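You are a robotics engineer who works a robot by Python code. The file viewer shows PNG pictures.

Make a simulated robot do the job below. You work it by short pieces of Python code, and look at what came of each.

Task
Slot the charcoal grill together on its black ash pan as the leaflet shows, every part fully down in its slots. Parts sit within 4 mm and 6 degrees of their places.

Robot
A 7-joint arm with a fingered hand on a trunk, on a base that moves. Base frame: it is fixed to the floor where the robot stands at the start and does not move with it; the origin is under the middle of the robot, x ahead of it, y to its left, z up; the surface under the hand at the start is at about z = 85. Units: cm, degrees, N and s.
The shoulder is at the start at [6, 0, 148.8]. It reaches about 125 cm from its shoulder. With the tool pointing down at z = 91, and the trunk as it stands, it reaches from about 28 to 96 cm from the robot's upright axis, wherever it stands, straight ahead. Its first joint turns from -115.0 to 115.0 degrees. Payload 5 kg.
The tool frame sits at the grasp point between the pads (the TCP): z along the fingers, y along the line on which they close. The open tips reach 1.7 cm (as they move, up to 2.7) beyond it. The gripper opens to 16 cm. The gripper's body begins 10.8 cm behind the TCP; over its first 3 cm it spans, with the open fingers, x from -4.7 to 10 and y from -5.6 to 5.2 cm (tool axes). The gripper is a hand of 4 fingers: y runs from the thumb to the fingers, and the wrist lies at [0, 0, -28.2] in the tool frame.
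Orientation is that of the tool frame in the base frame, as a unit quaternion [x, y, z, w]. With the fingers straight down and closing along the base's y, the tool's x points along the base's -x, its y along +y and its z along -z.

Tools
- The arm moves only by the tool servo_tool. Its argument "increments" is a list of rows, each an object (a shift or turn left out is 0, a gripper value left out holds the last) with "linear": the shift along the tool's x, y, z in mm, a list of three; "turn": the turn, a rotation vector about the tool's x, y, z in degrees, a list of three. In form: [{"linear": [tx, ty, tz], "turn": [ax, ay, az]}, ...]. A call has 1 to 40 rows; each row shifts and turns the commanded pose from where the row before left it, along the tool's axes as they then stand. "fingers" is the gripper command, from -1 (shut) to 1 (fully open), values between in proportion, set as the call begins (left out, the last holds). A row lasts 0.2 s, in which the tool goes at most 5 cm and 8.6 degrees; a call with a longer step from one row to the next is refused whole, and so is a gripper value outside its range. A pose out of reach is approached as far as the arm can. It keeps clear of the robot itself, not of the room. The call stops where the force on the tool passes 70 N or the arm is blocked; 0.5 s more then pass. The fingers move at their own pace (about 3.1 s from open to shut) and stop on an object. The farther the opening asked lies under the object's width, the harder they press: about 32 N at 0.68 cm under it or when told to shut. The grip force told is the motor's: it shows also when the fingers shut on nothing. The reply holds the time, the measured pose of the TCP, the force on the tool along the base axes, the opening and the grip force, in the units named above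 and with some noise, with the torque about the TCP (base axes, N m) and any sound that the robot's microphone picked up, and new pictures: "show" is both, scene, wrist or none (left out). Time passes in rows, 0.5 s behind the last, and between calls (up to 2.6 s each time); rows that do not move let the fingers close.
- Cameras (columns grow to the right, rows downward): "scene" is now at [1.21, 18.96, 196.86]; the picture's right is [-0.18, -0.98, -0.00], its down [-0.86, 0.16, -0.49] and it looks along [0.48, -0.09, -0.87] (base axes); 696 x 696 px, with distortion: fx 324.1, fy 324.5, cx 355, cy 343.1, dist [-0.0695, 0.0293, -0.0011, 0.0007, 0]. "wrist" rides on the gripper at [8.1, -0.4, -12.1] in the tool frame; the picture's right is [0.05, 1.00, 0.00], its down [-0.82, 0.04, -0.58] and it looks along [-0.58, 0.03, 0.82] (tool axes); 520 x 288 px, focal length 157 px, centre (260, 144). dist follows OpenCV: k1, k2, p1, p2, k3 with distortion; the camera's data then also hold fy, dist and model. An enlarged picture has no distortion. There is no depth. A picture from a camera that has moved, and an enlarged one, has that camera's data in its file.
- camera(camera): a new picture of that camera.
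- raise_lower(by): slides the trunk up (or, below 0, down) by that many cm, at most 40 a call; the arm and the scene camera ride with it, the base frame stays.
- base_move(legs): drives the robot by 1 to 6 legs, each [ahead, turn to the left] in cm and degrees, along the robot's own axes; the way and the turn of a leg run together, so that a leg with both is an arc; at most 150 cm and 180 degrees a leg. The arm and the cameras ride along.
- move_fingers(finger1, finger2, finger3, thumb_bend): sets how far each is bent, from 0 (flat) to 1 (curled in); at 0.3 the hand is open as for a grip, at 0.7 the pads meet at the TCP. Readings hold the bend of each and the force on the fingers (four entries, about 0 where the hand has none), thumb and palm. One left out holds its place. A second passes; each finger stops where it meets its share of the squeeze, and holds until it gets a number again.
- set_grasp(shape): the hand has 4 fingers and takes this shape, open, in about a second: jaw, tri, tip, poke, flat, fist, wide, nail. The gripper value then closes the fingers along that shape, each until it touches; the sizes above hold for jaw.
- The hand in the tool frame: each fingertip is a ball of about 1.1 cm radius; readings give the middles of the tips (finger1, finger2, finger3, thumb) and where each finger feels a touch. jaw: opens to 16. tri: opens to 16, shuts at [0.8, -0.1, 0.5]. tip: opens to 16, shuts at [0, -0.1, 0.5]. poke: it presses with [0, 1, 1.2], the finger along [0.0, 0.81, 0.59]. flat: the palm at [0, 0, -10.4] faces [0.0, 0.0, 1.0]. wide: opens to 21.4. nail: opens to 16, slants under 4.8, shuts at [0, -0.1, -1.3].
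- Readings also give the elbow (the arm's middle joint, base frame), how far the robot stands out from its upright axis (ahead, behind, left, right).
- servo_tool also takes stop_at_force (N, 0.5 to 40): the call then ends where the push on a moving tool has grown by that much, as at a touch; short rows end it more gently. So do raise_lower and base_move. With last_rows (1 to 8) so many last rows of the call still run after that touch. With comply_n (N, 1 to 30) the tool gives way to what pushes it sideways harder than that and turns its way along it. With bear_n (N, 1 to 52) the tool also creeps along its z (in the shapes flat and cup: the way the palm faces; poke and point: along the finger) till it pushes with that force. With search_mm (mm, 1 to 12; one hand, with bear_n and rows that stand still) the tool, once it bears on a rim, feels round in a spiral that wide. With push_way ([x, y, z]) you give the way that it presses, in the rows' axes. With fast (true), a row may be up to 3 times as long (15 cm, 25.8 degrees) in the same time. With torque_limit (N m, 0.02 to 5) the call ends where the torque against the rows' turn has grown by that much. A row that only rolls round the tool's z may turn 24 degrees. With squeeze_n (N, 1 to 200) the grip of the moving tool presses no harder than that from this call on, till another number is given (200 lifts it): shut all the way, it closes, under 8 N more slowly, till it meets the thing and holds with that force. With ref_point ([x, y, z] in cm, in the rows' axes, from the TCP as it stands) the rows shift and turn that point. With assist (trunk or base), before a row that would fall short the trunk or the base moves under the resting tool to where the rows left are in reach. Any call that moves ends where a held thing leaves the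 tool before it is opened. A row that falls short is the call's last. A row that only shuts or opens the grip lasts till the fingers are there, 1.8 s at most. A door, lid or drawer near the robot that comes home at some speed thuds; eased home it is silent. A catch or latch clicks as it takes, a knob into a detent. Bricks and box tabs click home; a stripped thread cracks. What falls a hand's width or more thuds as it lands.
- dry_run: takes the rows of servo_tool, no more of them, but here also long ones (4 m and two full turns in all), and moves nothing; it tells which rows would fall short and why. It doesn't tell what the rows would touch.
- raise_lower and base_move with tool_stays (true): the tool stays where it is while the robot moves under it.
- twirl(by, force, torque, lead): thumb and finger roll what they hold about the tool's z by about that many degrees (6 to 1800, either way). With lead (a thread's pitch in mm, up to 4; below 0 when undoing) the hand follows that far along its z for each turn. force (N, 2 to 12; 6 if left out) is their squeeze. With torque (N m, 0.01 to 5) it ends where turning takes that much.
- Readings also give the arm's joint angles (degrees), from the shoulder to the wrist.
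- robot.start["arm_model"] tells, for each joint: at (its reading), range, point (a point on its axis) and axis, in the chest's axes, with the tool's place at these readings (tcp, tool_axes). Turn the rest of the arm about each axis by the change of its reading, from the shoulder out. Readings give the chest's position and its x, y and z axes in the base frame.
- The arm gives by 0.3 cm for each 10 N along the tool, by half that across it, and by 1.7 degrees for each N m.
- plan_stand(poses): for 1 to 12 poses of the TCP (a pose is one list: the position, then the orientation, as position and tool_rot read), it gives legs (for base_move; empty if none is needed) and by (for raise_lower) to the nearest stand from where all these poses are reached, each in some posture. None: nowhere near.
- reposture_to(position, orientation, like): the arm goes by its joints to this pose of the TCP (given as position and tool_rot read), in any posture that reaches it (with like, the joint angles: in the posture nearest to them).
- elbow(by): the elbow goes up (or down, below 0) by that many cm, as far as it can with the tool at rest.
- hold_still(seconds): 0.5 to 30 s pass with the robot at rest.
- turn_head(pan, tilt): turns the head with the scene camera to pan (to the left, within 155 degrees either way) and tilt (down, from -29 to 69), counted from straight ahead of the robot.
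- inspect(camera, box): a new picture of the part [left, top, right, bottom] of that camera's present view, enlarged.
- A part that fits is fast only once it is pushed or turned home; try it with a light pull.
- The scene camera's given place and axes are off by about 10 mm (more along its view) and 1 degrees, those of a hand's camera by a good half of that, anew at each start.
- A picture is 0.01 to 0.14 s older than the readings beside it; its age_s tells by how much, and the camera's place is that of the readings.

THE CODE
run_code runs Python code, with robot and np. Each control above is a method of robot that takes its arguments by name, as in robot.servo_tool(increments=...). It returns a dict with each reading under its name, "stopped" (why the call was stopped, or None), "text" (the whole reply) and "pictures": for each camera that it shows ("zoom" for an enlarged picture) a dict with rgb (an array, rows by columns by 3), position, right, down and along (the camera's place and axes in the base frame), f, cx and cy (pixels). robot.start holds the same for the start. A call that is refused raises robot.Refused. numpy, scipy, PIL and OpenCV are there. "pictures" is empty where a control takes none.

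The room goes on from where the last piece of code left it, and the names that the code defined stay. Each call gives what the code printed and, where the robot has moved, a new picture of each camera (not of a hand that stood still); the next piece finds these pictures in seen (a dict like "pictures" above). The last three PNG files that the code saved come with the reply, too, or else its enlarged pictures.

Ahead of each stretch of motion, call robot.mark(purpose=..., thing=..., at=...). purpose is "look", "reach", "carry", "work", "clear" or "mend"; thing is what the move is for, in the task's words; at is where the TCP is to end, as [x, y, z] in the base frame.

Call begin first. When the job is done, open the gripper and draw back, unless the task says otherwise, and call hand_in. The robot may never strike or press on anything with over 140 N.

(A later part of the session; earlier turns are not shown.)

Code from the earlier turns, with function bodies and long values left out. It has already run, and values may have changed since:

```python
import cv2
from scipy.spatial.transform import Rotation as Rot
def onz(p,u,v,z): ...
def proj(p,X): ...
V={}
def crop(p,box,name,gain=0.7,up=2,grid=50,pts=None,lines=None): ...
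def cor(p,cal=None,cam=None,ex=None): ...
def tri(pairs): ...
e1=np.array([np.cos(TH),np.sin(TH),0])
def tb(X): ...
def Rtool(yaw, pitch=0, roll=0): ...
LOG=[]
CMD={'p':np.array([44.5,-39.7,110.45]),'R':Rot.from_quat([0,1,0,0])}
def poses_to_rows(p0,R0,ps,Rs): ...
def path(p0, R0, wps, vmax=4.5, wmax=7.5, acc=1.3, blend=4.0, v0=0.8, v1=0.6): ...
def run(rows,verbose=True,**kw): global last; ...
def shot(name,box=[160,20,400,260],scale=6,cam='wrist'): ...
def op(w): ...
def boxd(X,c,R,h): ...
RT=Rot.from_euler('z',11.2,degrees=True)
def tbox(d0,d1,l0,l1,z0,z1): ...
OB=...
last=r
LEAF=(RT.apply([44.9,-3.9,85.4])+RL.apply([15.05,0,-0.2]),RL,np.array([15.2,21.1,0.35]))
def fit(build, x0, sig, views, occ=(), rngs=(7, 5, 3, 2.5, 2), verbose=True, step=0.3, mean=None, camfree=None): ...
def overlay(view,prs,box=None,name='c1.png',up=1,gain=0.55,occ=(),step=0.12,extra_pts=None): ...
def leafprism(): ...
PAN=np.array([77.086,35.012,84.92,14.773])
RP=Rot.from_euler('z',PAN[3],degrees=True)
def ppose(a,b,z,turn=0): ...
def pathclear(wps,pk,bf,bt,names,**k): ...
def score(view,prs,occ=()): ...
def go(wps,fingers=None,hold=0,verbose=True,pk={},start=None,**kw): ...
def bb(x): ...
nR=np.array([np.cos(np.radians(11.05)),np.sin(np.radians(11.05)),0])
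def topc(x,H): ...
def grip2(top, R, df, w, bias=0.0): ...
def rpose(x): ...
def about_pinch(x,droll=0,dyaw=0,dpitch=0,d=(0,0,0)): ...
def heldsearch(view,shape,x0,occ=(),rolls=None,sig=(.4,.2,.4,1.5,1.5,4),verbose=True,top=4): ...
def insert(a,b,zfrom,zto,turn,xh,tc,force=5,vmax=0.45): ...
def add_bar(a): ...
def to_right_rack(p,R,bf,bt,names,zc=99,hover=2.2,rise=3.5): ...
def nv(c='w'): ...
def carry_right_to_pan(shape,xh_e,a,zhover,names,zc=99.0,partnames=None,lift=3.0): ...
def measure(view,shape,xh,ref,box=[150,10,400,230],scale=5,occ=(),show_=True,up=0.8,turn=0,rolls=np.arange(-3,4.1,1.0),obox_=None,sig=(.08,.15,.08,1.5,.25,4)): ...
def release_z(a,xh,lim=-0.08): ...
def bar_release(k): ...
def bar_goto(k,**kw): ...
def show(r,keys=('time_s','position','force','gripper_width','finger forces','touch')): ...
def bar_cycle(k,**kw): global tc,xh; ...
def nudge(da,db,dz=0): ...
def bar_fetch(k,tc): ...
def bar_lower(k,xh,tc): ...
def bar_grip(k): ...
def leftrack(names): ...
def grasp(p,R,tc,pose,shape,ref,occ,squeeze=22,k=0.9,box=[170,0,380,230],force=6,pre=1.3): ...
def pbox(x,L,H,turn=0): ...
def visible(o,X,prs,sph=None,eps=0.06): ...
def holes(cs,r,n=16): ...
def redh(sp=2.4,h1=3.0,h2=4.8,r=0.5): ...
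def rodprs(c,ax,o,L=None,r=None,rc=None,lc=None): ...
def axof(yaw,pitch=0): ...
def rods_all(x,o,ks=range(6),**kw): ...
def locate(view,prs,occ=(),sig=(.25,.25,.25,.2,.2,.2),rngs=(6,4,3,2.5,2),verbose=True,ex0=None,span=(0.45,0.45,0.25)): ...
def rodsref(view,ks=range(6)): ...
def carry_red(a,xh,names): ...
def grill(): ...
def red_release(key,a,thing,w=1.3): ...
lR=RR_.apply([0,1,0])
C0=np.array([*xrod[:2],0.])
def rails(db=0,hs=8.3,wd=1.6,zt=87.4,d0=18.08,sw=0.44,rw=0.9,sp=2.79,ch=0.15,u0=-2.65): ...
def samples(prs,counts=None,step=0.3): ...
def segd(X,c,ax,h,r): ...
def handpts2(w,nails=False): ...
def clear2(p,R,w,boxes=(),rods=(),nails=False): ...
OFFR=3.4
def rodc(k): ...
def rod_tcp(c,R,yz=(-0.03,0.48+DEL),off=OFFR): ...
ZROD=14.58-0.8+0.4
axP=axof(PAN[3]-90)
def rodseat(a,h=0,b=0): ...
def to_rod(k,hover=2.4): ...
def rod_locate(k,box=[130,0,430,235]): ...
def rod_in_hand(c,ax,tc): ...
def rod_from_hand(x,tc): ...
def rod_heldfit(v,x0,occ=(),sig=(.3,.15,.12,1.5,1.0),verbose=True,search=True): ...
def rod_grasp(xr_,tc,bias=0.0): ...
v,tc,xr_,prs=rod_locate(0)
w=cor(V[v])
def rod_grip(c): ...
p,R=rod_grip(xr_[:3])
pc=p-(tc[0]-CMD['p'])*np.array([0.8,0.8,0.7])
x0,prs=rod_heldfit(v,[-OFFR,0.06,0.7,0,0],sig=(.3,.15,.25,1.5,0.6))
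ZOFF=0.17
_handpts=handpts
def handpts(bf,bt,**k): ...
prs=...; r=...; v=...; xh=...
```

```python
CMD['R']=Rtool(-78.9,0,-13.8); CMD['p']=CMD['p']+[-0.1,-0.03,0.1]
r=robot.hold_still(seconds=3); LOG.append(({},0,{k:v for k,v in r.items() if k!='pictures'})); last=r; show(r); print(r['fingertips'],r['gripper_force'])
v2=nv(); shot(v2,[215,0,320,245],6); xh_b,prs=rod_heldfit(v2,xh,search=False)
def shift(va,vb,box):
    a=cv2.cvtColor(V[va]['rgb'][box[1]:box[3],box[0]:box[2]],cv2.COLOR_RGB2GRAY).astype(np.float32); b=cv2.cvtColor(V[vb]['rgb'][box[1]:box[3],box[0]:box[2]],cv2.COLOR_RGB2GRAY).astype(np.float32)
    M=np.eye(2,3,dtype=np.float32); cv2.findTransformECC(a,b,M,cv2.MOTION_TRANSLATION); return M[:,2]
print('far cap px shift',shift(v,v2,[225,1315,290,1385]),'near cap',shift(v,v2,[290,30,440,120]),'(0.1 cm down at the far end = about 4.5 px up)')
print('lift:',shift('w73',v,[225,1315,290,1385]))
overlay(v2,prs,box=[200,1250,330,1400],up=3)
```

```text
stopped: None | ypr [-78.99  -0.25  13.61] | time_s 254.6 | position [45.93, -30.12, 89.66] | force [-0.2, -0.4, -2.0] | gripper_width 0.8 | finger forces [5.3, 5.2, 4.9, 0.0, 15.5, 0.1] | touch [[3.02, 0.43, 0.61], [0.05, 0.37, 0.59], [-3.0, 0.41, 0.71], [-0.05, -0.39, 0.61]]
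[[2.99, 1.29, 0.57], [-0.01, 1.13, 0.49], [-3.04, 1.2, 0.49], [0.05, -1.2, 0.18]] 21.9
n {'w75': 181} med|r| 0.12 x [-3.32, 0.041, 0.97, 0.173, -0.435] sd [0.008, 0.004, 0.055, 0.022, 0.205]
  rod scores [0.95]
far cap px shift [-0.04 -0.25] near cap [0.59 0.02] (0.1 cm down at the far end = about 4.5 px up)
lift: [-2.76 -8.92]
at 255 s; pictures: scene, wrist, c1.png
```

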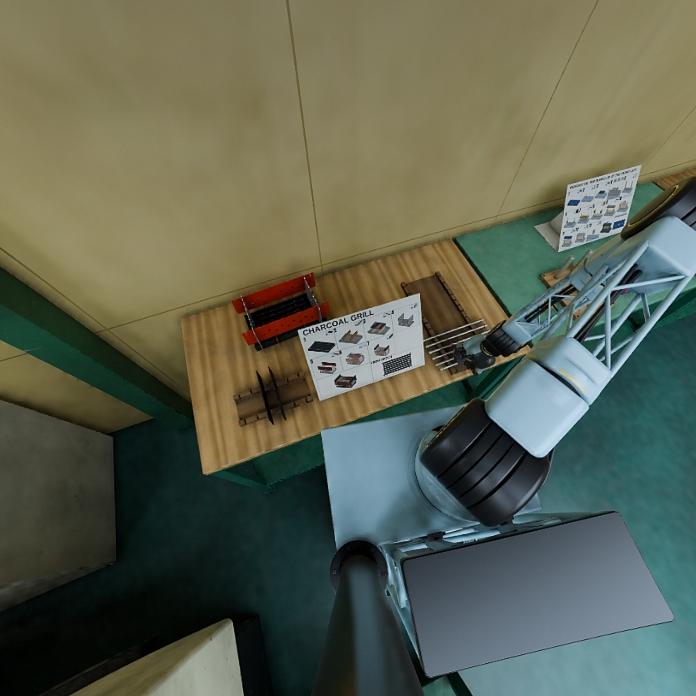

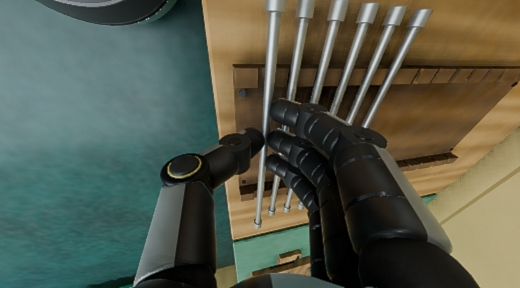

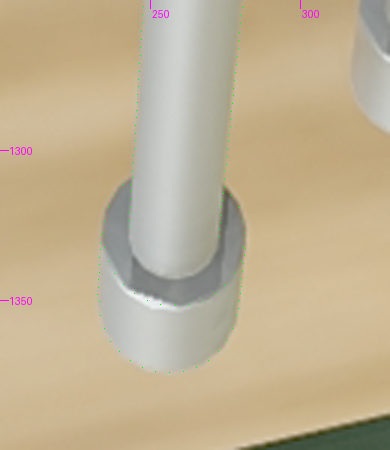

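```python
PLACED=[]
def rod_pose_for(c,ax,roll,xh):
    # hand pose that puts the held rod's centre at c along ax (ax points along tool -x... sign free)
    R=Rtool(PAN[3]-90,0,roll); a=R.apply([1,np.radians(xh[3]),np.radians(xh[4])]); a/=np.linalg.norm(a); t=np.array(ax)*np.sign(a@ax)
    cr=np.cross(a,t); R=Rot.from_rotvec(cr)*R
    c0,_=rod_from_hand(xh,(np.zeros(3),R)); return c-c0,R
def rod_h(a,roll,xh,lim=-0.06,w=1.05):
    for h in np.arange(0.05,2.6,0.05):
        p,R=rod_pose_for(rodseat(a,h),axP,roll,xh)
        c=clear2(p,R,w,['RWF','RWN'],[(rodseat(b),axP) for b in PLACED],True)
        if min(c.values())>=lim: return round(float(h),2)
print([(ro,rod_h(6,ro,xh_b)) for ro in (-20,-25,-30,-35,-40)])
def grill_for(v):
    o=cor(V[v])['position']; return grill()+sum([rodprs(rodseat(a),axP,o) for a in PLACED],[])
def rod_inpan(xh,tc):
    c,ax=rod_from_hand(xh,tc); ax=RP.inv().apply(ax); ax*=np.sign(ax[1]); c=RP.inv().apply(c-PAN[:3])-[0,0,ZROD]
    return c,c+ax*12.5,c-ax*12.5
def rod_measure(xh,box=[150,0,400,245],scale=5,show_=True,search=True):
    v=nv(); shot(v,box,scale); V[v]['ex']=np.array([-0.15,0.15,-0.06,-0.05,-0.05,0.])
    x,prs=rod_heldfit(v,xh,sig=(.1,.15,.05,1.5,0.6),verbose=False,search=search)
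    ref=grill_for(v); tc=locate(v,ref,occ=prs)
    x,prs=rod_heldfit(v,[x[0],x[1],xh[2],x[3],x[4]],occ=ref,sig=(.1,.15,.05,1.5,0.6),search=False)
    c,L,Rr=rod_inpan(x,tc); print('rod centre',c,'left end',L,'right end',Rr)
    if show_: overlay(v,ref+prs,up=0.8)
    return x,tc,v
def rod_carry(a,roll,xh,h=2.0):
    tgt,Rg=rod_pose_for(rodseat(a,h),axP,roll,xh); P=CMD['p']; d0=tb(P)[0]; dt,lt=tb(tgt)[:2]
    rm=np.clip(roll,-16,-8)
    wps=[(P+[0,0,max(1.5,91.5-P[2])],CMD['R']),(RT.apply([d0+6,-40.5,95]),CMD['R']),(RT.apply([max(75,dt-4),-40.5,103]),Rtool(-78,0,rm)),(RT.apply([dt,-8,104.6]),Rtool(-76,0,(rm+roll)/2)),(RT.apply([dt,lt-1.5,104.6]),Rg),(tgt,Rg)]
    pk=dict(vmax=4.0,acc=0.4,v0=0.4,v1=0.3,blend=[1.2,4,10,6,1.6])
    c=pathclear(wps,pk,0.69,0.69,['leaf','RWF','RWN','EWR','EWL'])
    ps,Rs=path(CMD['p'],CMD['R'],wps,**pk); m={n:99 for n in ('leaf','RWF','RWN','EWR','EWL')}
    for i in range(len(ps)-1):
        for t in (0,0.5):
            cc,ax=rod_from_hand(xh,(ps[i]*(1-t)+ps[i+1]*t,Rs[i])); X=cc+np.outer(np.linspace(-14,14,57),ax)
            for n in m: m[n]=min(m[n],round(float(boxd(X,*OB[n]).min()-0.64),2))
    print('rod clearance',m); assert c['leaf']>2.5 and m['leaf']>2.5 and min(m.values())>0.5 and min(c.values())>0.3
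    return go(wps,pk=pk,hold=1)
roll=-32
r=rod_carry(6,roll,xh_b)
xh,tc,v=rod_measure(xh_b)
```

```text
[(-20, 1.05), (-25, 1.0), (-30, 0.85), (-35, 0.65), (-40, 0.5)]
rows 39 clearance {'leaf': 4.42, 'RWF': 1.06, 'RWN': 5.65, 'EWR': 2.19, 'EWL': 5.4}
rod clearance {'leaf': 4.02, 'RWF': 1.86, 'RWN': 11.68, 'EWR': 1.13, 'EWL': 1.17}
stopped: stopped in row 25: the held thing left the tool; the command | ypr [-76.4    0.05  23.01] | time_s 260.0 | position [87.93, 4.07, 104.16] | force [-0.5, -2.1, 0.3] | gripper_width 0.0 | finger forces [0.0, 0.0, 0.0, 0.1, 0.0, 0.0]
   cmd [ 87.91   4.04 104.34] err [ 0.02  0.03 -0.18] rot err [-0.05  0.39 -0.25]
Traceback (most recent call last):
  File "code94", line 21, in rod_measure
    ref=grill_for(v); tc=locate(v,ref,occ=prs)
                         ~~~~~~^^^^^^^^^^^^^^^
  File "code73", line 5, in locate
    V[view]['ex']=np.array(ex0,float); d,sc=coarse(view,prs,occ,span=span,st=(0.05,0.05,0.0833)); V[view]['ex'][:3]-=d
                                            ~~~~~~^^^^^^^^^^^^^^^^^^^^^^^^^^^^^^^^^^^^^^^^^^^^^^
  File "code40", line 19, in coarse
    sc=np.concatenate([edgescore(view,w,X[None]+g[i:i+1000,None,:],n,2.0) for i in range(0,len(g),1000)]); i=sc.argmax(); return g[i],sc[i]
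                       ~~~~~~~~~^^^^^^^^^^^^^^^^^^^^^^^^^^^^^^^^^^^^^^^^^
  File "code40", line 9, in edgescore
    T=cv2.remap(G,uv[...,0],uv[...,1],cv2.INTER_LINEAR); e=T[...,0]*n[:,0]**2+2*T[...,1]*n[:,0]*n[:,1]+T[...,2]*n[:,1]**2; t=T[...,0]+T[...,2]-e
cv2.error: OpenCV(4.12.0) /io/opencv/modules/imgproc/src/imgwarp.cpp:1703: error: (-215:Assertion failed) !_map1.empty() in function 'remap'
at 271 s; pictures: scene, wrist, 1363_zoom.png, 1364_zoom.png, 1365_zoom.png
```

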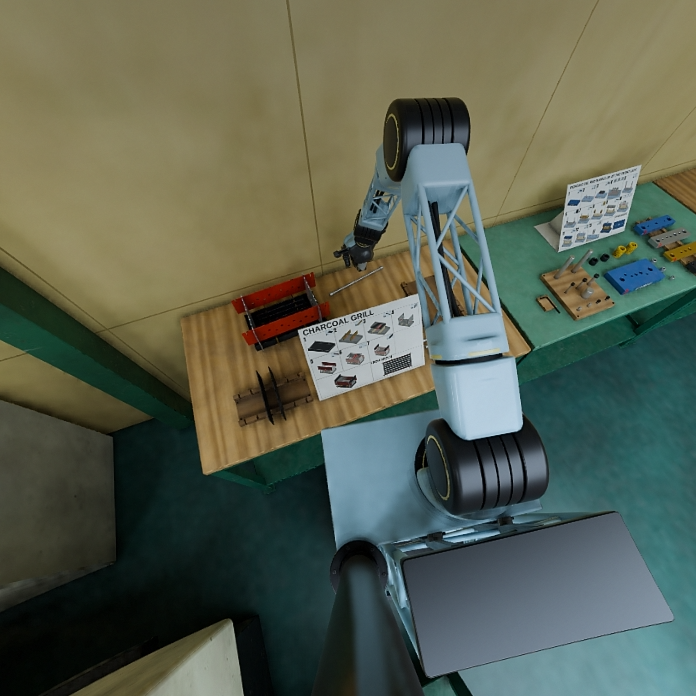

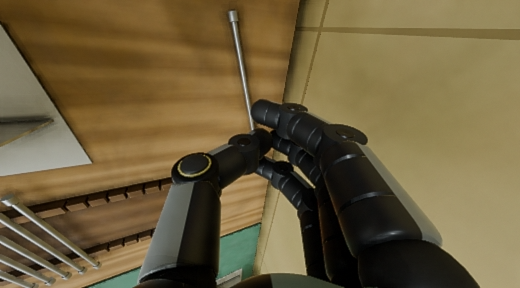

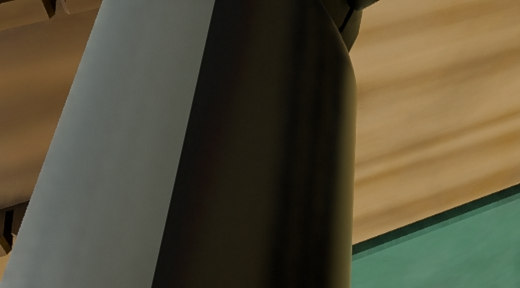

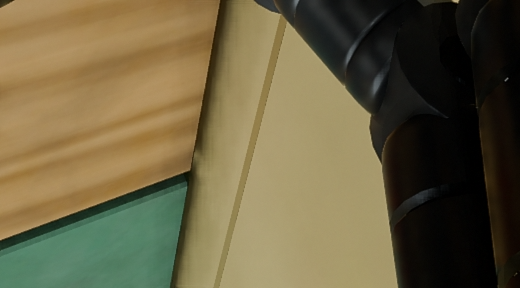

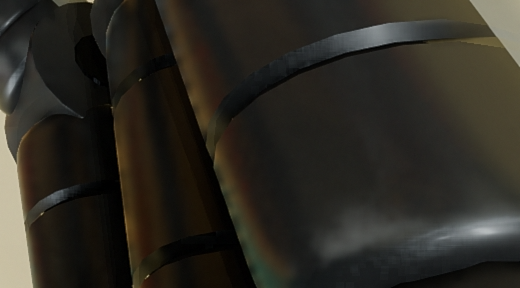

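```python
import inspect as _insp
from PIL import Image
r=robot.camera(camera='scene'); S0=r['pictures']['scene']
r2=robot.camera(camera='wrist'); W0=r2['pictures']['wrist']
Image.fromarray(S0['rgb']).resize((1392,1392),Image.LANCZOS).save('s.png')
Image.fromarray(W0['rgb']).resize((1560,864),Image.LANCZOS).save('w.png')
print(r['text'])
names=[n for n,v in globals().items() if callable(v) and getattr(v,'__module__',None) in ('__main__',None,'builtins') and not n.startswith('_')]
print(names)
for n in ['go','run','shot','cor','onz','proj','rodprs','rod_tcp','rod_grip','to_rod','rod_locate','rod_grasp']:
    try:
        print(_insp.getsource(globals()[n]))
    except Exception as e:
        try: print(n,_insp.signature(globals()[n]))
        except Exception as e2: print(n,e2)
```

```text
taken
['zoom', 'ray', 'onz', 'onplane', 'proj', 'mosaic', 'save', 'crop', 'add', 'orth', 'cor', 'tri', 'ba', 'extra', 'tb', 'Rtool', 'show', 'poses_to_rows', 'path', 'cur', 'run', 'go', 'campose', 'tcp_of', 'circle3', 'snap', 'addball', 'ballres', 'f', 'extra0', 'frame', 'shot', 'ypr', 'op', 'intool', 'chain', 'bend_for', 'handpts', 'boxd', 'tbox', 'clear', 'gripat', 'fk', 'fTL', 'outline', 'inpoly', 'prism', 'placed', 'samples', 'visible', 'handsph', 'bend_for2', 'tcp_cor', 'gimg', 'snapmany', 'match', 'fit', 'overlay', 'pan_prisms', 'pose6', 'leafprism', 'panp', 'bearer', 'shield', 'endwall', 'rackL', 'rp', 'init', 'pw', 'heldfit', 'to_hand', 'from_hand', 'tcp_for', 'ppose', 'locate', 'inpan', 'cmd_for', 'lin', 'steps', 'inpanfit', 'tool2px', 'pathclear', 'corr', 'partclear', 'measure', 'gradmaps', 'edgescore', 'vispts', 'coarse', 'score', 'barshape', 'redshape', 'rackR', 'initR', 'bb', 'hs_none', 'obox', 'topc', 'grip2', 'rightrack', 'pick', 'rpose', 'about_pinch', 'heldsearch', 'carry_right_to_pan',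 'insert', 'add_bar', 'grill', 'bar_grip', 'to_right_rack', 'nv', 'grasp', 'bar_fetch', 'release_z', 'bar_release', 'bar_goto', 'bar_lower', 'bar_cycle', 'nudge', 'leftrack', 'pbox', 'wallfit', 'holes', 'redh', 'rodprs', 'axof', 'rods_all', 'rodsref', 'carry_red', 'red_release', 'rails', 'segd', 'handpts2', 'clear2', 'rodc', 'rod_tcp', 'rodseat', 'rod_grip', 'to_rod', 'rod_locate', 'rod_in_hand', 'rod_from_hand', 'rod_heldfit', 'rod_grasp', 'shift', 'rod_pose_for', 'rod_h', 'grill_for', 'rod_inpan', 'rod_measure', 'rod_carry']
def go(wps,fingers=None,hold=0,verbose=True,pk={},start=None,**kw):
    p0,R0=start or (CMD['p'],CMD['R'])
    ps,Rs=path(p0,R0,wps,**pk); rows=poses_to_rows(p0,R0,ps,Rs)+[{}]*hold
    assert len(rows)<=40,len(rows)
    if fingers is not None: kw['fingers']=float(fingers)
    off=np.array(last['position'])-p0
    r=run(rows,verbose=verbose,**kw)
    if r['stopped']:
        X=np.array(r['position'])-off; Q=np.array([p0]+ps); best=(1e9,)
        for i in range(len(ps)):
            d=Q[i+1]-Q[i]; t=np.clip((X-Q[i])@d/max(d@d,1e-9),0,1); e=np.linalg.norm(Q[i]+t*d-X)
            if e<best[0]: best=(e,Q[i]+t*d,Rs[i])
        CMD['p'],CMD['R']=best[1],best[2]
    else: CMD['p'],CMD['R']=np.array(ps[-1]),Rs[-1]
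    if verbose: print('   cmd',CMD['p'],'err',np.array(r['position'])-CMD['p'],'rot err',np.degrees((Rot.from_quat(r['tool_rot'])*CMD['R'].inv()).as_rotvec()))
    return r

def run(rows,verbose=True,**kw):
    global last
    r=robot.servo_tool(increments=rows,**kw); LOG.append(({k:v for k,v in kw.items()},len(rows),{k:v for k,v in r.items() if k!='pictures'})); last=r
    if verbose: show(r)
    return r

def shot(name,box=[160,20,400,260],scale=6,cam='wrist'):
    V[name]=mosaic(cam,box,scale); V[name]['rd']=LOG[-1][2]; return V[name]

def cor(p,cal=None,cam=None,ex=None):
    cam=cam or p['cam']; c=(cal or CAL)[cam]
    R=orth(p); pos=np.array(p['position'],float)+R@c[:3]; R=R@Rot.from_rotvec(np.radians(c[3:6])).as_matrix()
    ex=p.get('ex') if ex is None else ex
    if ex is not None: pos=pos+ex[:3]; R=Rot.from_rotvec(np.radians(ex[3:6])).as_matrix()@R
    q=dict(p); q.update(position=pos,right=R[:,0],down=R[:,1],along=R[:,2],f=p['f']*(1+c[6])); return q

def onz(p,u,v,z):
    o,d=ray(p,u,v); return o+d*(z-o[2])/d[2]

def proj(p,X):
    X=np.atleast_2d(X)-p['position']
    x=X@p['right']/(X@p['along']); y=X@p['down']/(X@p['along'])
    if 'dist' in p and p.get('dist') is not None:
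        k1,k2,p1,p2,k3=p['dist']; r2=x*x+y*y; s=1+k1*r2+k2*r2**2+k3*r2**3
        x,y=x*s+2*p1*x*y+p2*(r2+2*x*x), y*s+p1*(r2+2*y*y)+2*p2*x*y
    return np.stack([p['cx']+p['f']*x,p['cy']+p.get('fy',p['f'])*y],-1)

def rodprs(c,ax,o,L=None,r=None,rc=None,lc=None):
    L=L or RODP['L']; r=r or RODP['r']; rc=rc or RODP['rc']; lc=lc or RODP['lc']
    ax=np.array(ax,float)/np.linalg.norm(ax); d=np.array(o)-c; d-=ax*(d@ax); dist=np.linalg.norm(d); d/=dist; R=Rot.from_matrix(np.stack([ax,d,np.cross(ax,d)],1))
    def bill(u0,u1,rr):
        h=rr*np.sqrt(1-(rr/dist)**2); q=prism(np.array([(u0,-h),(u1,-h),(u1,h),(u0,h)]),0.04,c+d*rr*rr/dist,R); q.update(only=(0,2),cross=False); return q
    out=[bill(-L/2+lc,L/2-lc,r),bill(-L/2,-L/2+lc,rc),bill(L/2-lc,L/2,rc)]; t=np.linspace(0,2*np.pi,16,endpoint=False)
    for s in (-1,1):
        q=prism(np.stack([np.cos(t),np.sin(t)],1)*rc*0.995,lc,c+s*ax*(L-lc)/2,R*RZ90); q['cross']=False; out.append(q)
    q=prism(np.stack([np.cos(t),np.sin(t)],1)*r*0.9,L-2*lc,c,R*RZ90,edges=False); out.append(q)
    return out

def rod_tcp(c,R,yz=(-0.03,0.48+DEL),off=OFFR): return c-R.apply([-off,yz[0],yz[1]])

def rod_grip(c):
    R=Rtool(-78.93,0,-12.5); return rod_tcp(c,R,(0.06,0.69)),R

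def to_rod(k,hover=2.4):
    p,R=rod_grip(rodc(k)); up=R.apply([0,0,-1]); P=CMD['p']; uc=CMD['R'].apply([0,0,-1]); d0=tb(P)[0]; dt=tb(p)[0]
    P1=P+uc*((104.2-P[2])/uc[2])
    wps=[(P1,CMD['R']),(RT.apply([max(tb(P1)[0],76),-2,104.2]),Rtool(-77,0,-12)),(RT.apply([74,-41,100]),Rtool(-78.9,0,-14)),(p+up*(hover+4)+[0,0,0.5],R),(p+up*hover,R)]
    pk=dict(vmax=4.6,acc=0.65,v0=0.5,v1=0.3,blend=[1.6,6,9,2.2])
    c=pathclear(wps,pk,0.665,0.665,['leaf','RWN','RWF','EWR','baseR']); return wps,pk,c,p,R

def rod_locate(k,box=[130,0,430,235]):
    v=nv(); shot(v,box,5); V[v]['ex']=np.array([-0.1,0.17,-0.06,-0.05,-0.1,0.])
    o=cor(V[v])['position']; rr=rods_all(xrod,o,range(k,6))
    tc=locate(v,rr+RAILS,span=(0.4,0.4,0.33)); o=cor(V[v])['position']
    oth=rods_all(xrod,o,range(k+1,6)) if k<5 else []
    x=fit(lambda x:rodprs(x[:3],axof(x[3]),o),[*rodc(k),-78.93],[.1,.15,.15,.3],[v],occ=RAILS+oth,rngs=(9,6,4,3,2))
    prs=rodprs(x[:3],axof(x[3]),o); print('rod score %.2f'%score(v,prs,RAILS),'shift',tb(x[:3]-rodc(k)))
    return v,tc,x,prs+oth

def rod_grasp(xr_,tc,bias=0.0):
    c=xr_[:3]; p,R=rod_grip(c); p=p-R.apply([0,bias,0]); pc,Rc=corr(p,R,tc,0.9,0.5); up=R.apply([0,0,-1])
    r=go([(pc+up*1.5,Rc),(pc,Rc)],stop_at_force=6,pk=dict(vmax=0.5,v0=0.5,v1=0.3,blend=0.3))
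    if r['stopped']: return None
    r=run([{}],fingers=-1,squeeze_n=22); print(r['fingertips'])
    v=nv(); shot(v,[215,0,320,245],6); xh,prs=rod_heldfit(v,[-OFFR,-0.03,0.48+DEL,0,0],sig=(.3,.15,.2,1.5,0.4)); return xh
at 273 s; pictures: s.png, w.png
```

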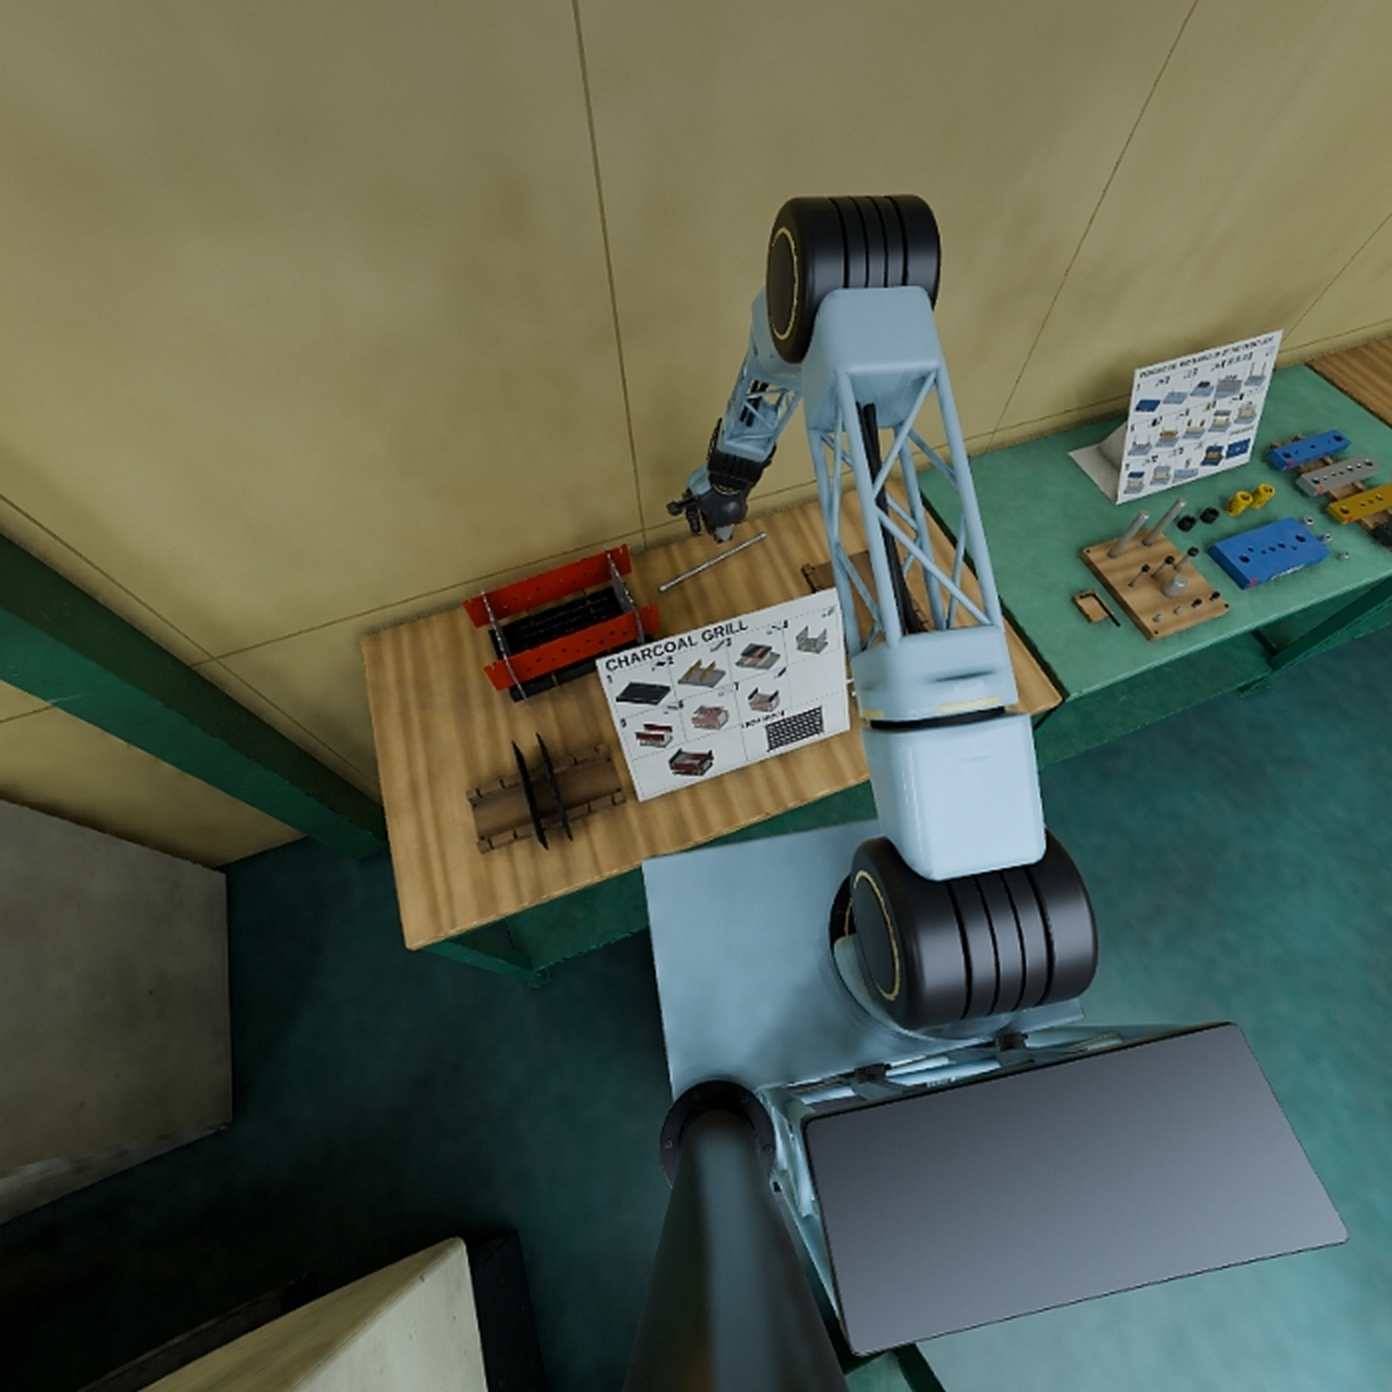

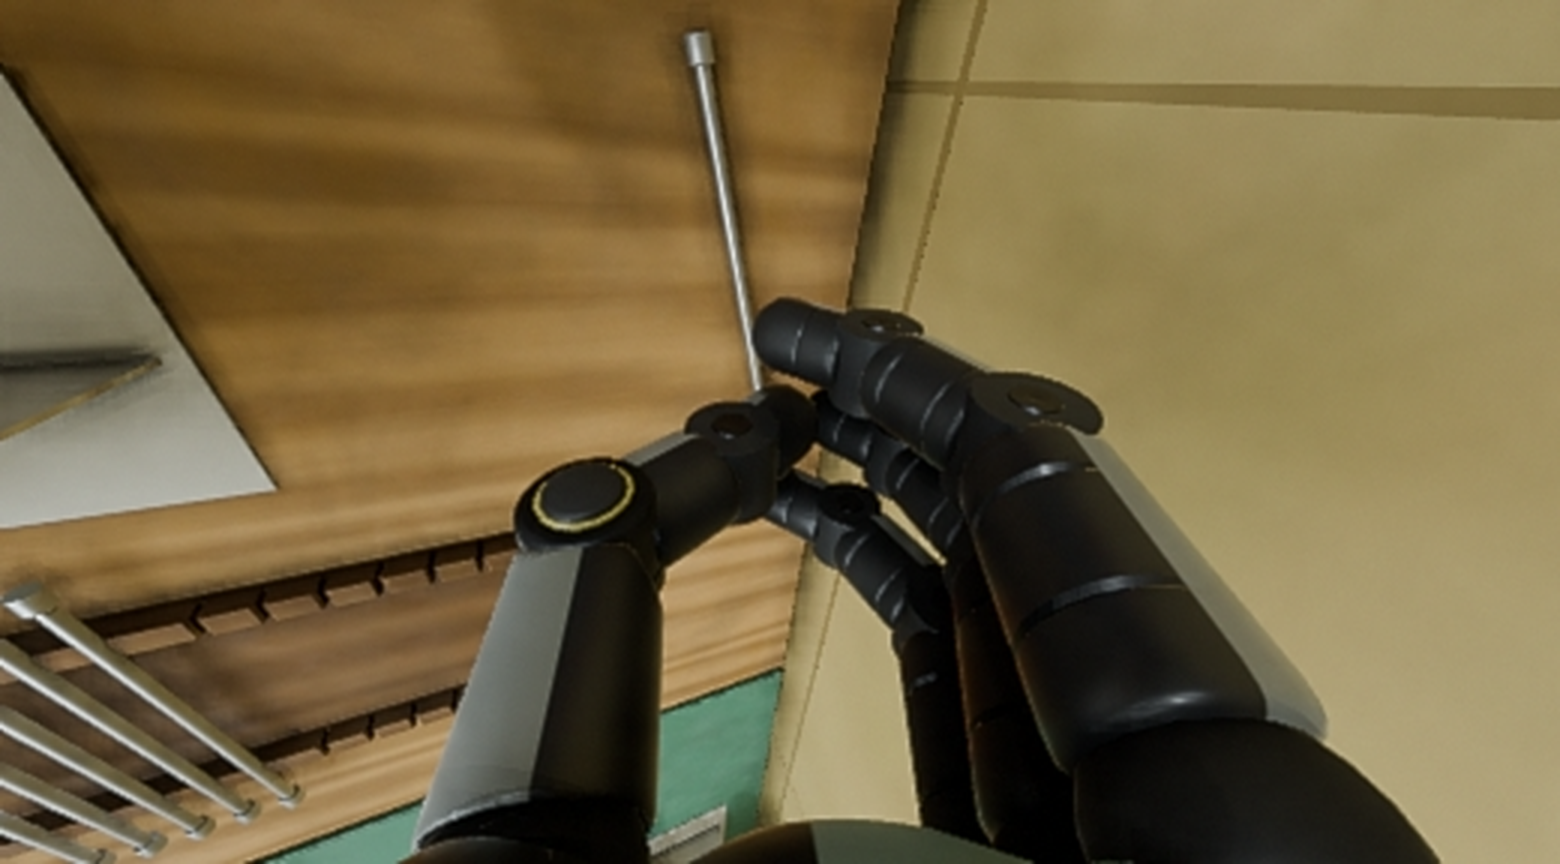

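```python
vs=nv('s'); shot(vs,[225,255,395,360],6,'scene')
vw=nv(); shot(vw,[0,0,330,288],3)
V[vw]['ex']=np.array([-0.1,0.17,-0.06,-0.05,-0.1,0.])
Image.fromarray(V[vs]['rgb']).save('c1.png'); Image.fromarray(V[vw]['rgb']).save('c2.png')
w=cor(V[vw]); s=cor(V[vs])
print('near cap end (wrist)',onz(w,697,33,85.56),tb(onz(w,697,33,85.56)))
for uv in [(895,30),(850,300),(790,650)]: print('table far edge',tb(onz(w,*uv,84.92)))
print(V[vs].get('ex'), [ (k,V[k].get('ex')) for k in V if V[k]['cam']=='scene'][-4:])
```

```text
near cap end (wrist) [87.79 15.4  85.56] [89.11 -2.03 85.56]
table far edge [100.91  -0.45  84.92]
table far edge [101.13 -16.37  84.92]
table far edge [101.52 -65.54  84.92]
None [('s5', None), ('s19', array([-0.01,  0.06,  0.06, -0.  , -0.  , -0.04])), ('s53', None), ('s77', None)]
at 283 s; pictures: c1.png, c2.png
```

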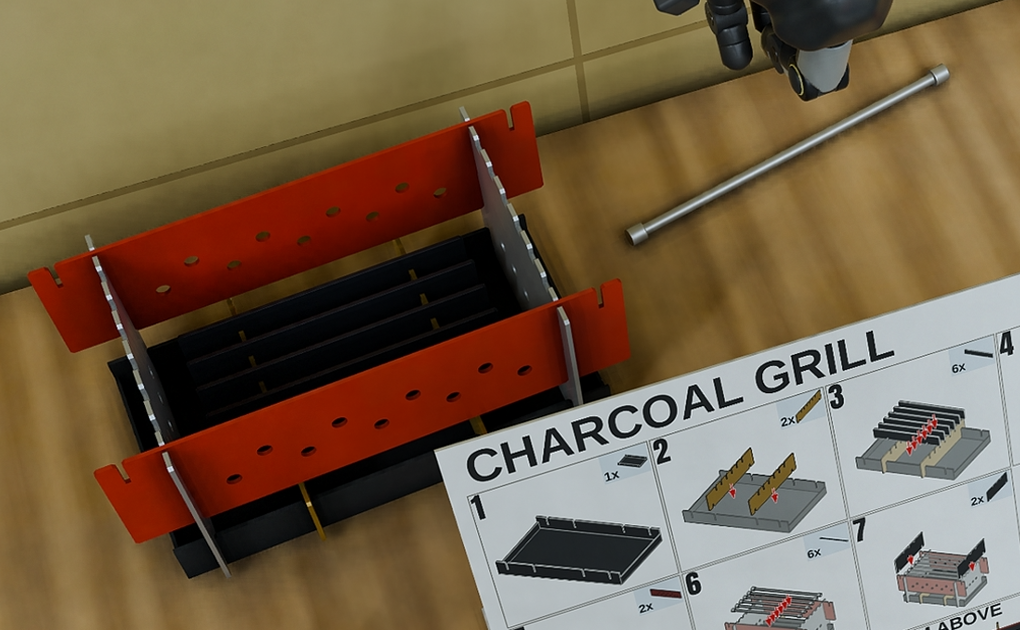

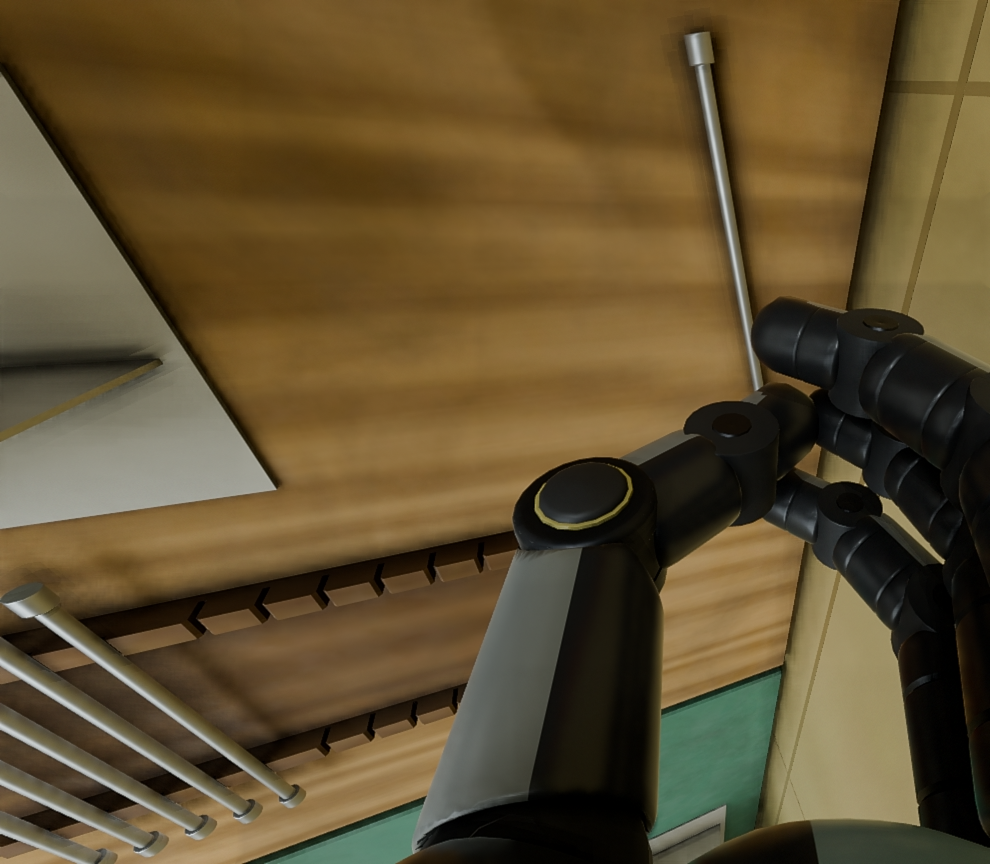

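```python
s=cor(V[vs]); w=cor(V[vw])
A=onz(s,630,237,85.56); B=onz(s,947,72,85.56); print(A,B,np.linalg.norm(A-B))
c0=(A+B)/2; y0=np.degrees(np.arctan2(*(B-A)[[1,0]]))
print(c0,y0,tb(c0))
G=grill(); print('grill score as mapped',score(vs,G))
V[vs]['ex']=np.zeros(6)
fit(lambda x:G,[],[],[vs],rngs=(5,3,2),camfree=[.3,.3,.01,.01,.01,.1],occ=[leafprism(*LEAF)] if False else [])
print('score',score(vs,G)); exs=V[vs]['ex'].copy()
s=cor(V[vs])
xs=fit(lambda x:rodprs(np.array([x[0],x[1],85.563]),axof(x[2]),s['position']),[c0[0],c0[1],y0],[.5,.5,2],[vs],rngs=(6,4,3,2))
xw=fit(lambda x:rodprs(np.array([x[0],x[1],85.563]),axof(x[2]),w['position']),xs,[.5,.5,2],[vw],rngs=(12,8,6,4,3,2))
overlay(vs,G+rodprs(np.array([*xs[:2],85.563]),axof(xs[2]),s['position']),up=1.4,gain=0.7,name='c1.png')
print(tb([*xs[:2],85.56]),tb([*xw[:2],85.56]))
# wall: a seam that is horizontal/vertical on the wall, triangulated from both cameras
print(robot.start['arm_model'])
```

```text
[87.47 15.35 85.56] [ 98.66 -10.28  85.56] 27.96664225439341
[93.06  2.54 85.56] -66.42359019300994 [ 91.77 -15.67  85.56]
grill score as mapped 0.8772925134943174
n {'s77': 2889} med|r| 0.38 x [-0.08, 0.023, 0.019, 0.008, -0.037, -0.032] sd [0.024, 0.033, 0.009, 0.01, 0.009, 0.019]
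score 0.8787932387961208
n {'s77': 149} med|r| 0.18 x [93.044, 2.622, -66.174] sd [0.017, 0.023, 0.094]
n {'w78': 131} med|r| 0.72 x [93.551, 2.618, -65.641] sd [0.018, 0.017, 0.118]
[ 91.77 -15.58  85.56] [ 92.26 -15.68  85.56]
{'at': [50.69, 44.44, 5.88, 119.13, -14.07, 17.06, -123.02], 'range': [[-112.0, 112.0], [-18.0, 155.0], [-147.0, 147.0], [2.0, 147.0], [-164.0, 164.0], [-115.0, 115.0], [-172.0, 172.0]], 'point': [[5.99, 0.02, -9.99], [5.99, 0.02, 0.01], [12.63, -8.09, 10.7], [30.42, -29.12, 32.65], [36.84, -34.54, 19.78], [44.56, -39.54, -10.17], [44.56, -39.54, -17.17]], 'axis': [[0.0001, -0.0001, -1.0], [0.7738, 0.6335, 0.0], [0.4435, -0.5417, 0.7141], [0.7234, 0.6867, 0.0717], [0.2464, -0.1597, -0.9559], [0.5449, 0.8385, 0.0004], [0.0004, 0.0002, -1.0]], 'slides': [False, False, False, False, False, False, False], 'tcp': [44.57, -39.53, -38.34], 'tool_axes': [[-1.0, 0.0, -0.0004], [0.0, 1.0, 0.0002], [0.0004, 0.0002, -1.0]]}
at 283 s; pictures: c1.png
```

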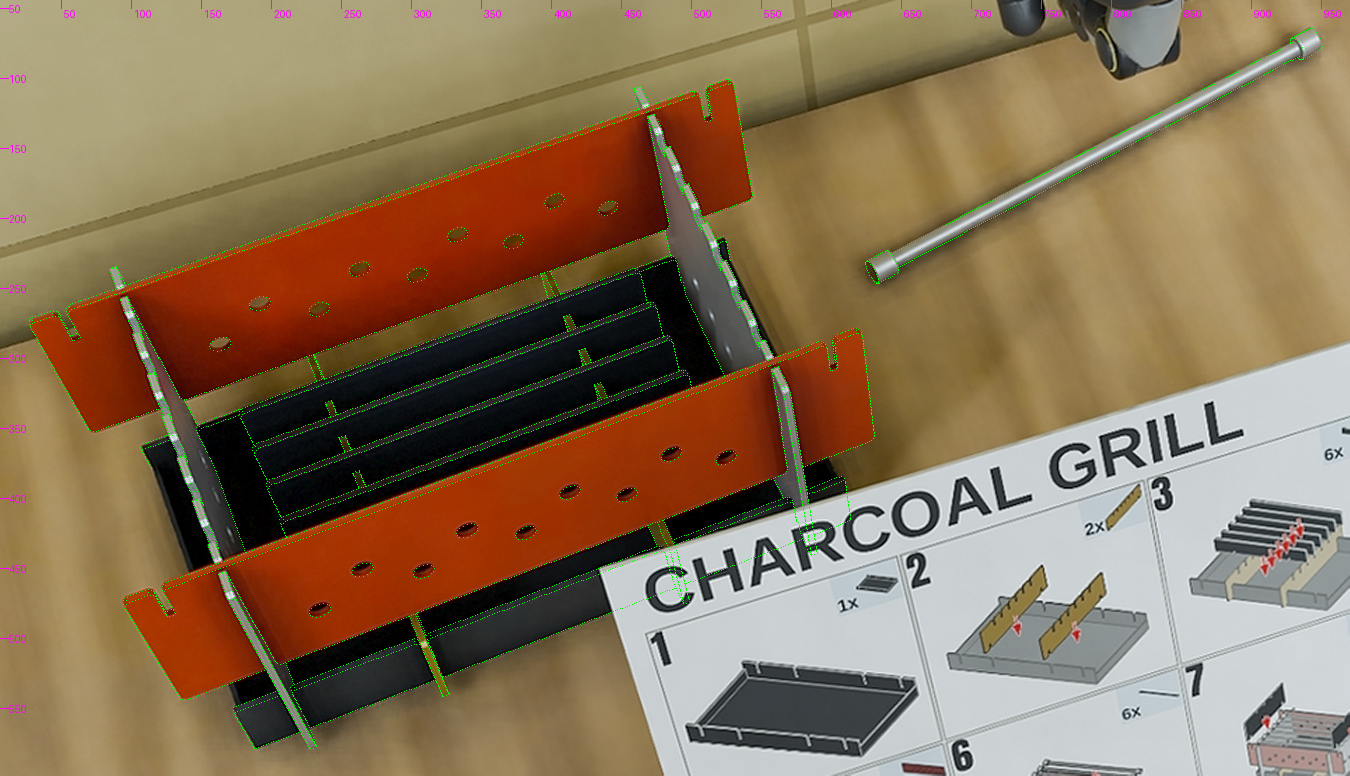

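```python
Xw=tri([(s,(578,60)),(w,(962,90))]); print('seam crossing',Xw,tb(Xw)); print(proj(s,Xw),proj(w,Xw))
c=np.array([*xs[:2],85.563])
for yaw,roll in [(-66.2,0),(-66.2,-8),(113.8,0)]:
    R=Rtool(yaw,0,roll); p=c-R.apply([0,0,-0.6])
    rows=poses_to_rows(CMD['p'],CMD['R'],[p+[0,0,8],p],[R,R])
    r=robot.dry_run(increments=rows); print(yaw,roll,r['text'][:600])
print(OB['leaf'],OB['RWF'],OB['pan'])
```

```text
seam crossing [101.37  17.09  89.42] [102.76  -3.02  89.42]
[[577.05  57.79]] [[958.74  90.16]]
-66.2 0 every row is in reach
fingertips at the last pose, as now bent (base frame): [[91.2, 5.6, 84.6], [94.0, 3.5, 84.1], [93.7, 0.1, 84.6], [92.4, 2.9, 84.6]]
-66.2 -8 every row is in reach
fingertips at the last pose, as now bent (base frame): [[91.3, 5.6, 84.6], [94.1, 3.6, 84.3], [93.8, 0.2, 84.6], [92.5, 2.9, 84.6]]
113.8 0 every row is in reach
fingertips at the last pose, as now bent (base frame): [[94.4, 0.4, 84.6], [91.6, 2.5, 84.1], [91.9, 5.9, 84.6], [93.2, 3.2, 84.6]]
(array([52.39,  6.18, 98.33]), Rotation.from_matrix(array([[ 0.49, -0.17, -0.85],
                            [ 0.08,  0.99, -0.14],
                            [ 0.87,  0.  ,  0.5 ]])), array([15.2 , 21.1 ,  0.35])) (array([84.74, 37.  , 95.22]), Rotation.from_matrix(array([[ 0.25,  0.97,  0.  ],
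                            [-0.97,  0.25, -0.  ],
                            [-0.  , -0.  ,  1.  ]])), array([16.7 ,  0.15,  4.3 ])) (array([77.09, 35.01, 86.72]), Rotation.from_matrix(array([[ 0.97, -0.25,  0.  ],
                            [ 0.25,  0.97,  0.  ],
                            [ 0.  ,  0.  ,  1.  ]])), array([ 8. , 15. ,  1.8]))
at 286 s; pictures: scene, wrist
```

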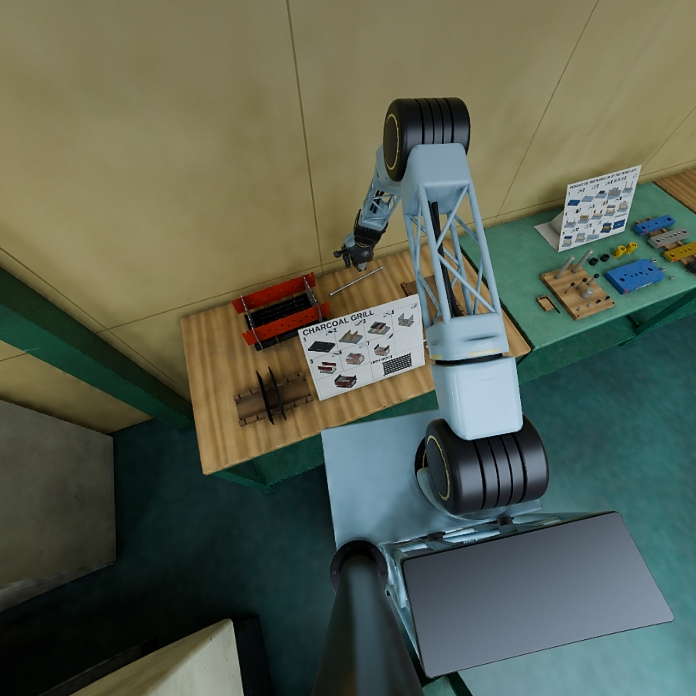

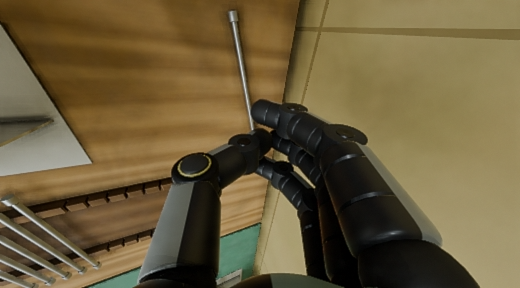

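```python
cF=np.array([*xs[:2],85.563]); yF=xs[2]
def yawpath(p0,p1,y0,y1,r0,r1,n):
    return [(p0+(p1-p0)*t,Rtool(y0+(y1-y0)*t,0,r0+(r1-r0)*t)) for t in np.arange(1,n+1)/n]
for y1 in (yF+180,yF-180):
    pk_=cF+[0,0,-0.3]
    W=yawpath(CMD['p'],pk_+[0,0,5],-76.4,y1,-23,0,8)+[(pk_,Rtool(y1))]
    pg=ppose(6,0,14.2)[0]; yg=y1-(yF+180-104.77)
    W+=[(pk_+[0,0,17],Rtool(y1))]+yawpath(pk_+[0,0,17],pg+[0,0,3],y1,yg,0,0,4)+[(pg,Rtool(yg)),(pg,Rtool(yg,0,15))]
    rows=poses_to_rows(CMD['p'],CMD['R'],[w_[0] for w_ in W],[w_[1] for w_ in W])
    r=robot.dry_run(increments=rows); print(y1,r['text'][:900]); print(r.keys())
```

```text
113.82580041100124 would fall short: row 8, 9, 10 (row 8: joint 7 at its end (1 is at the shoulder); short by 0.5 cm and 6.0 degrees; another posture of the arm reaches the last pose; with assist the robot looks for a place from which the rows are in reach)
fingertips at the last pose, as now bent (base frame): [[84.0, 34.2, 98.8], [81.8, 36.7, 97.9], [82.4, 40.0, 98.7], [83.3, 37.1, 98.8]]
dict_keys(['stopped', 'text', 'would fall short', 'fingertips at the last pose, as now bent (base frame)', 'pictures'])
-246.17419958899876 every row is in reach
fingertips at the last pose, as now bent (base frame): [[84.0, 34.2, 98.8], [81.8, 36.7, 97.9], [82.4, 40.0, 98.7], [83.3, 37.1, 98.8]]
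dict_keys(['stopped', 'text', 'every row is in reach', 'fingertips at the last pose, as now bent (base frame)', 'pictures'])
at 289 s; pictures: scene, wrist
```

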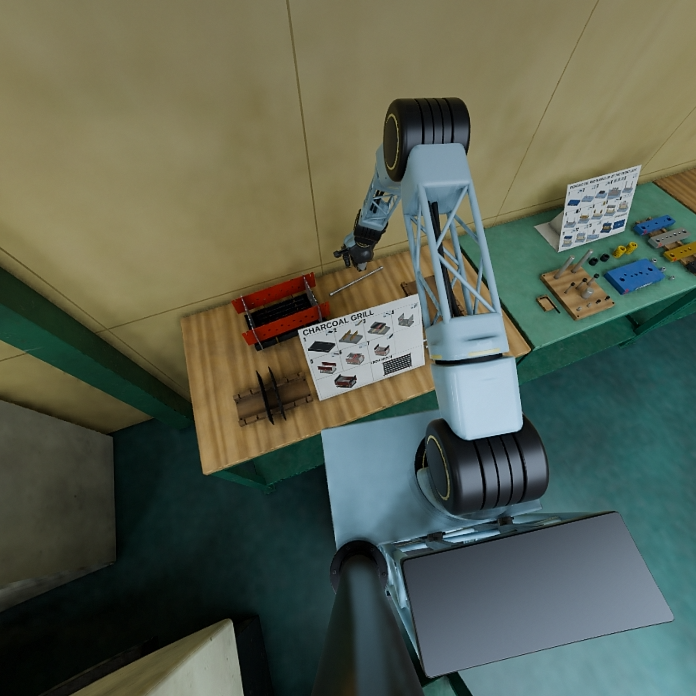

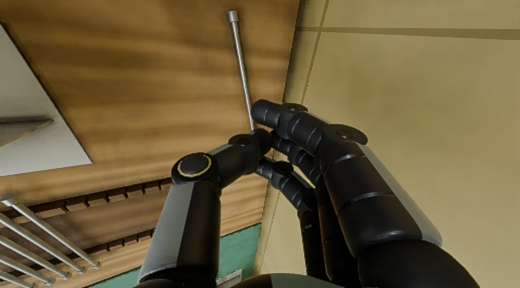

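```python
yN=yF-180; RN=Rtool(yN)
hov=cF+np.array([0,0,3.6])
def lean(yaw,l):  # yaw, with the wrist leaning l degrees toward the robot (about the lateral axis)
    return Rot.from_rotvec(-np.radians(l)*np.append(e2[:2],0))*Rtool(yaw)
print((lean(-76.4,23).inv()*CMD['R']).magnitude())
wps=[(RT.apply([87.0,-14,101.5]),lean(-133,16)),(RT.apply([88.5,-15,96]),lean(-190,8)),(hov+[0,0,2.5],lean(-236,1)),(hov,RN)]
pk=dict(vmax=4.0,wmax=8.2,acc=1.0,v0=1.0,v1=0.5,blend=3)
ps,Rs=path(CMD['p'],CMD['R'],wps,**pk)
HP=np.array([[3,12.4,-1.7],[-3,12.4,-1.7],[0,-9.3,0.4],[0,-8.4,-2],[8.5,-0.8,-13],[10,0,-12],[0,0,-28]]); HR=np.array([1.1,1.1,1.4,1.6,2.6,1,6])
print(len(ps),'wall clearance',min((102.8-((p+R.apply(HP))@e1+HR)).min() for p,R in zip(ps,Rs)),'grill',min((boxd(p+R.apply(HP),*OB[n])-HR).min() for p,R in zip(ps,Rs) for n in ('RWF','RWN','EWR','leaf')))
rows=poses_to_rows(CMD['p'],CMD['R'],ps,Rs); print(robot.dry_run(increments=rows)['text'][:100])
robot.mark(purpose='mend',thing='fallen rod',at=[float(x) for x in cF])
r=robot.set_grasp(shape='nail'); last=r; LOG.append(({},0,{k:v for k,v in r.items() if k!='pictures'})); print(r['fingertips'],r['bend'],r['gripper_width'])
r=go(wps,fingers=op(1.8),pk=pk,hold=1); print(r['fingertips'],r['bend'],r['joint angles'])
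v=nv(); shot(v,[120,0,420,250],5); Image.fromarray(V[v]['rgb']).save('c1.png')
```

```text
0.019370223855441293
25 wall clearance 0.5554824201797857 grill 7.481050712384011
every row is in reach
fingertips at the last pose, as now bent (base frame): [[94.4, 0.5, 88.8], [91
[[3.01, 12.15, -1.32], [-0.01, 8.77, 0.8], [-3.08, 12.18, -1.26], [-0.02, -8.74, 0.69]] [0.03, 0.31, 0.03, 0.31] 16.02
stopped: None | ypr [113.51   0.12   0.61] | time_s 297.2 | position [92.6, 3.1, 89.12] | force [0.4, -0.2, 0.1] | gripper_width 1.77 | finger forces [0.1, 0.0, 0.1, 0.0, 0.0, 0.0]
   cmd [93.04  2.62 89.16] err [-0.44  0.48 -0.04] rot err [-0.36  0.51 -0.32]
[[2.95, 12.5, -1.47], [0.04, 1.96, -1.24], [-3.0, 12.46, -1.49], [0.0, -2.12, -1.41]] [0.01, 0.71, 0.02, 0.56] [-17.6, 96.0, -46.0, 42.6, 58.0, 57.4, 138.8]
at 297 s; pictures: scene, wrist, c1.png
```

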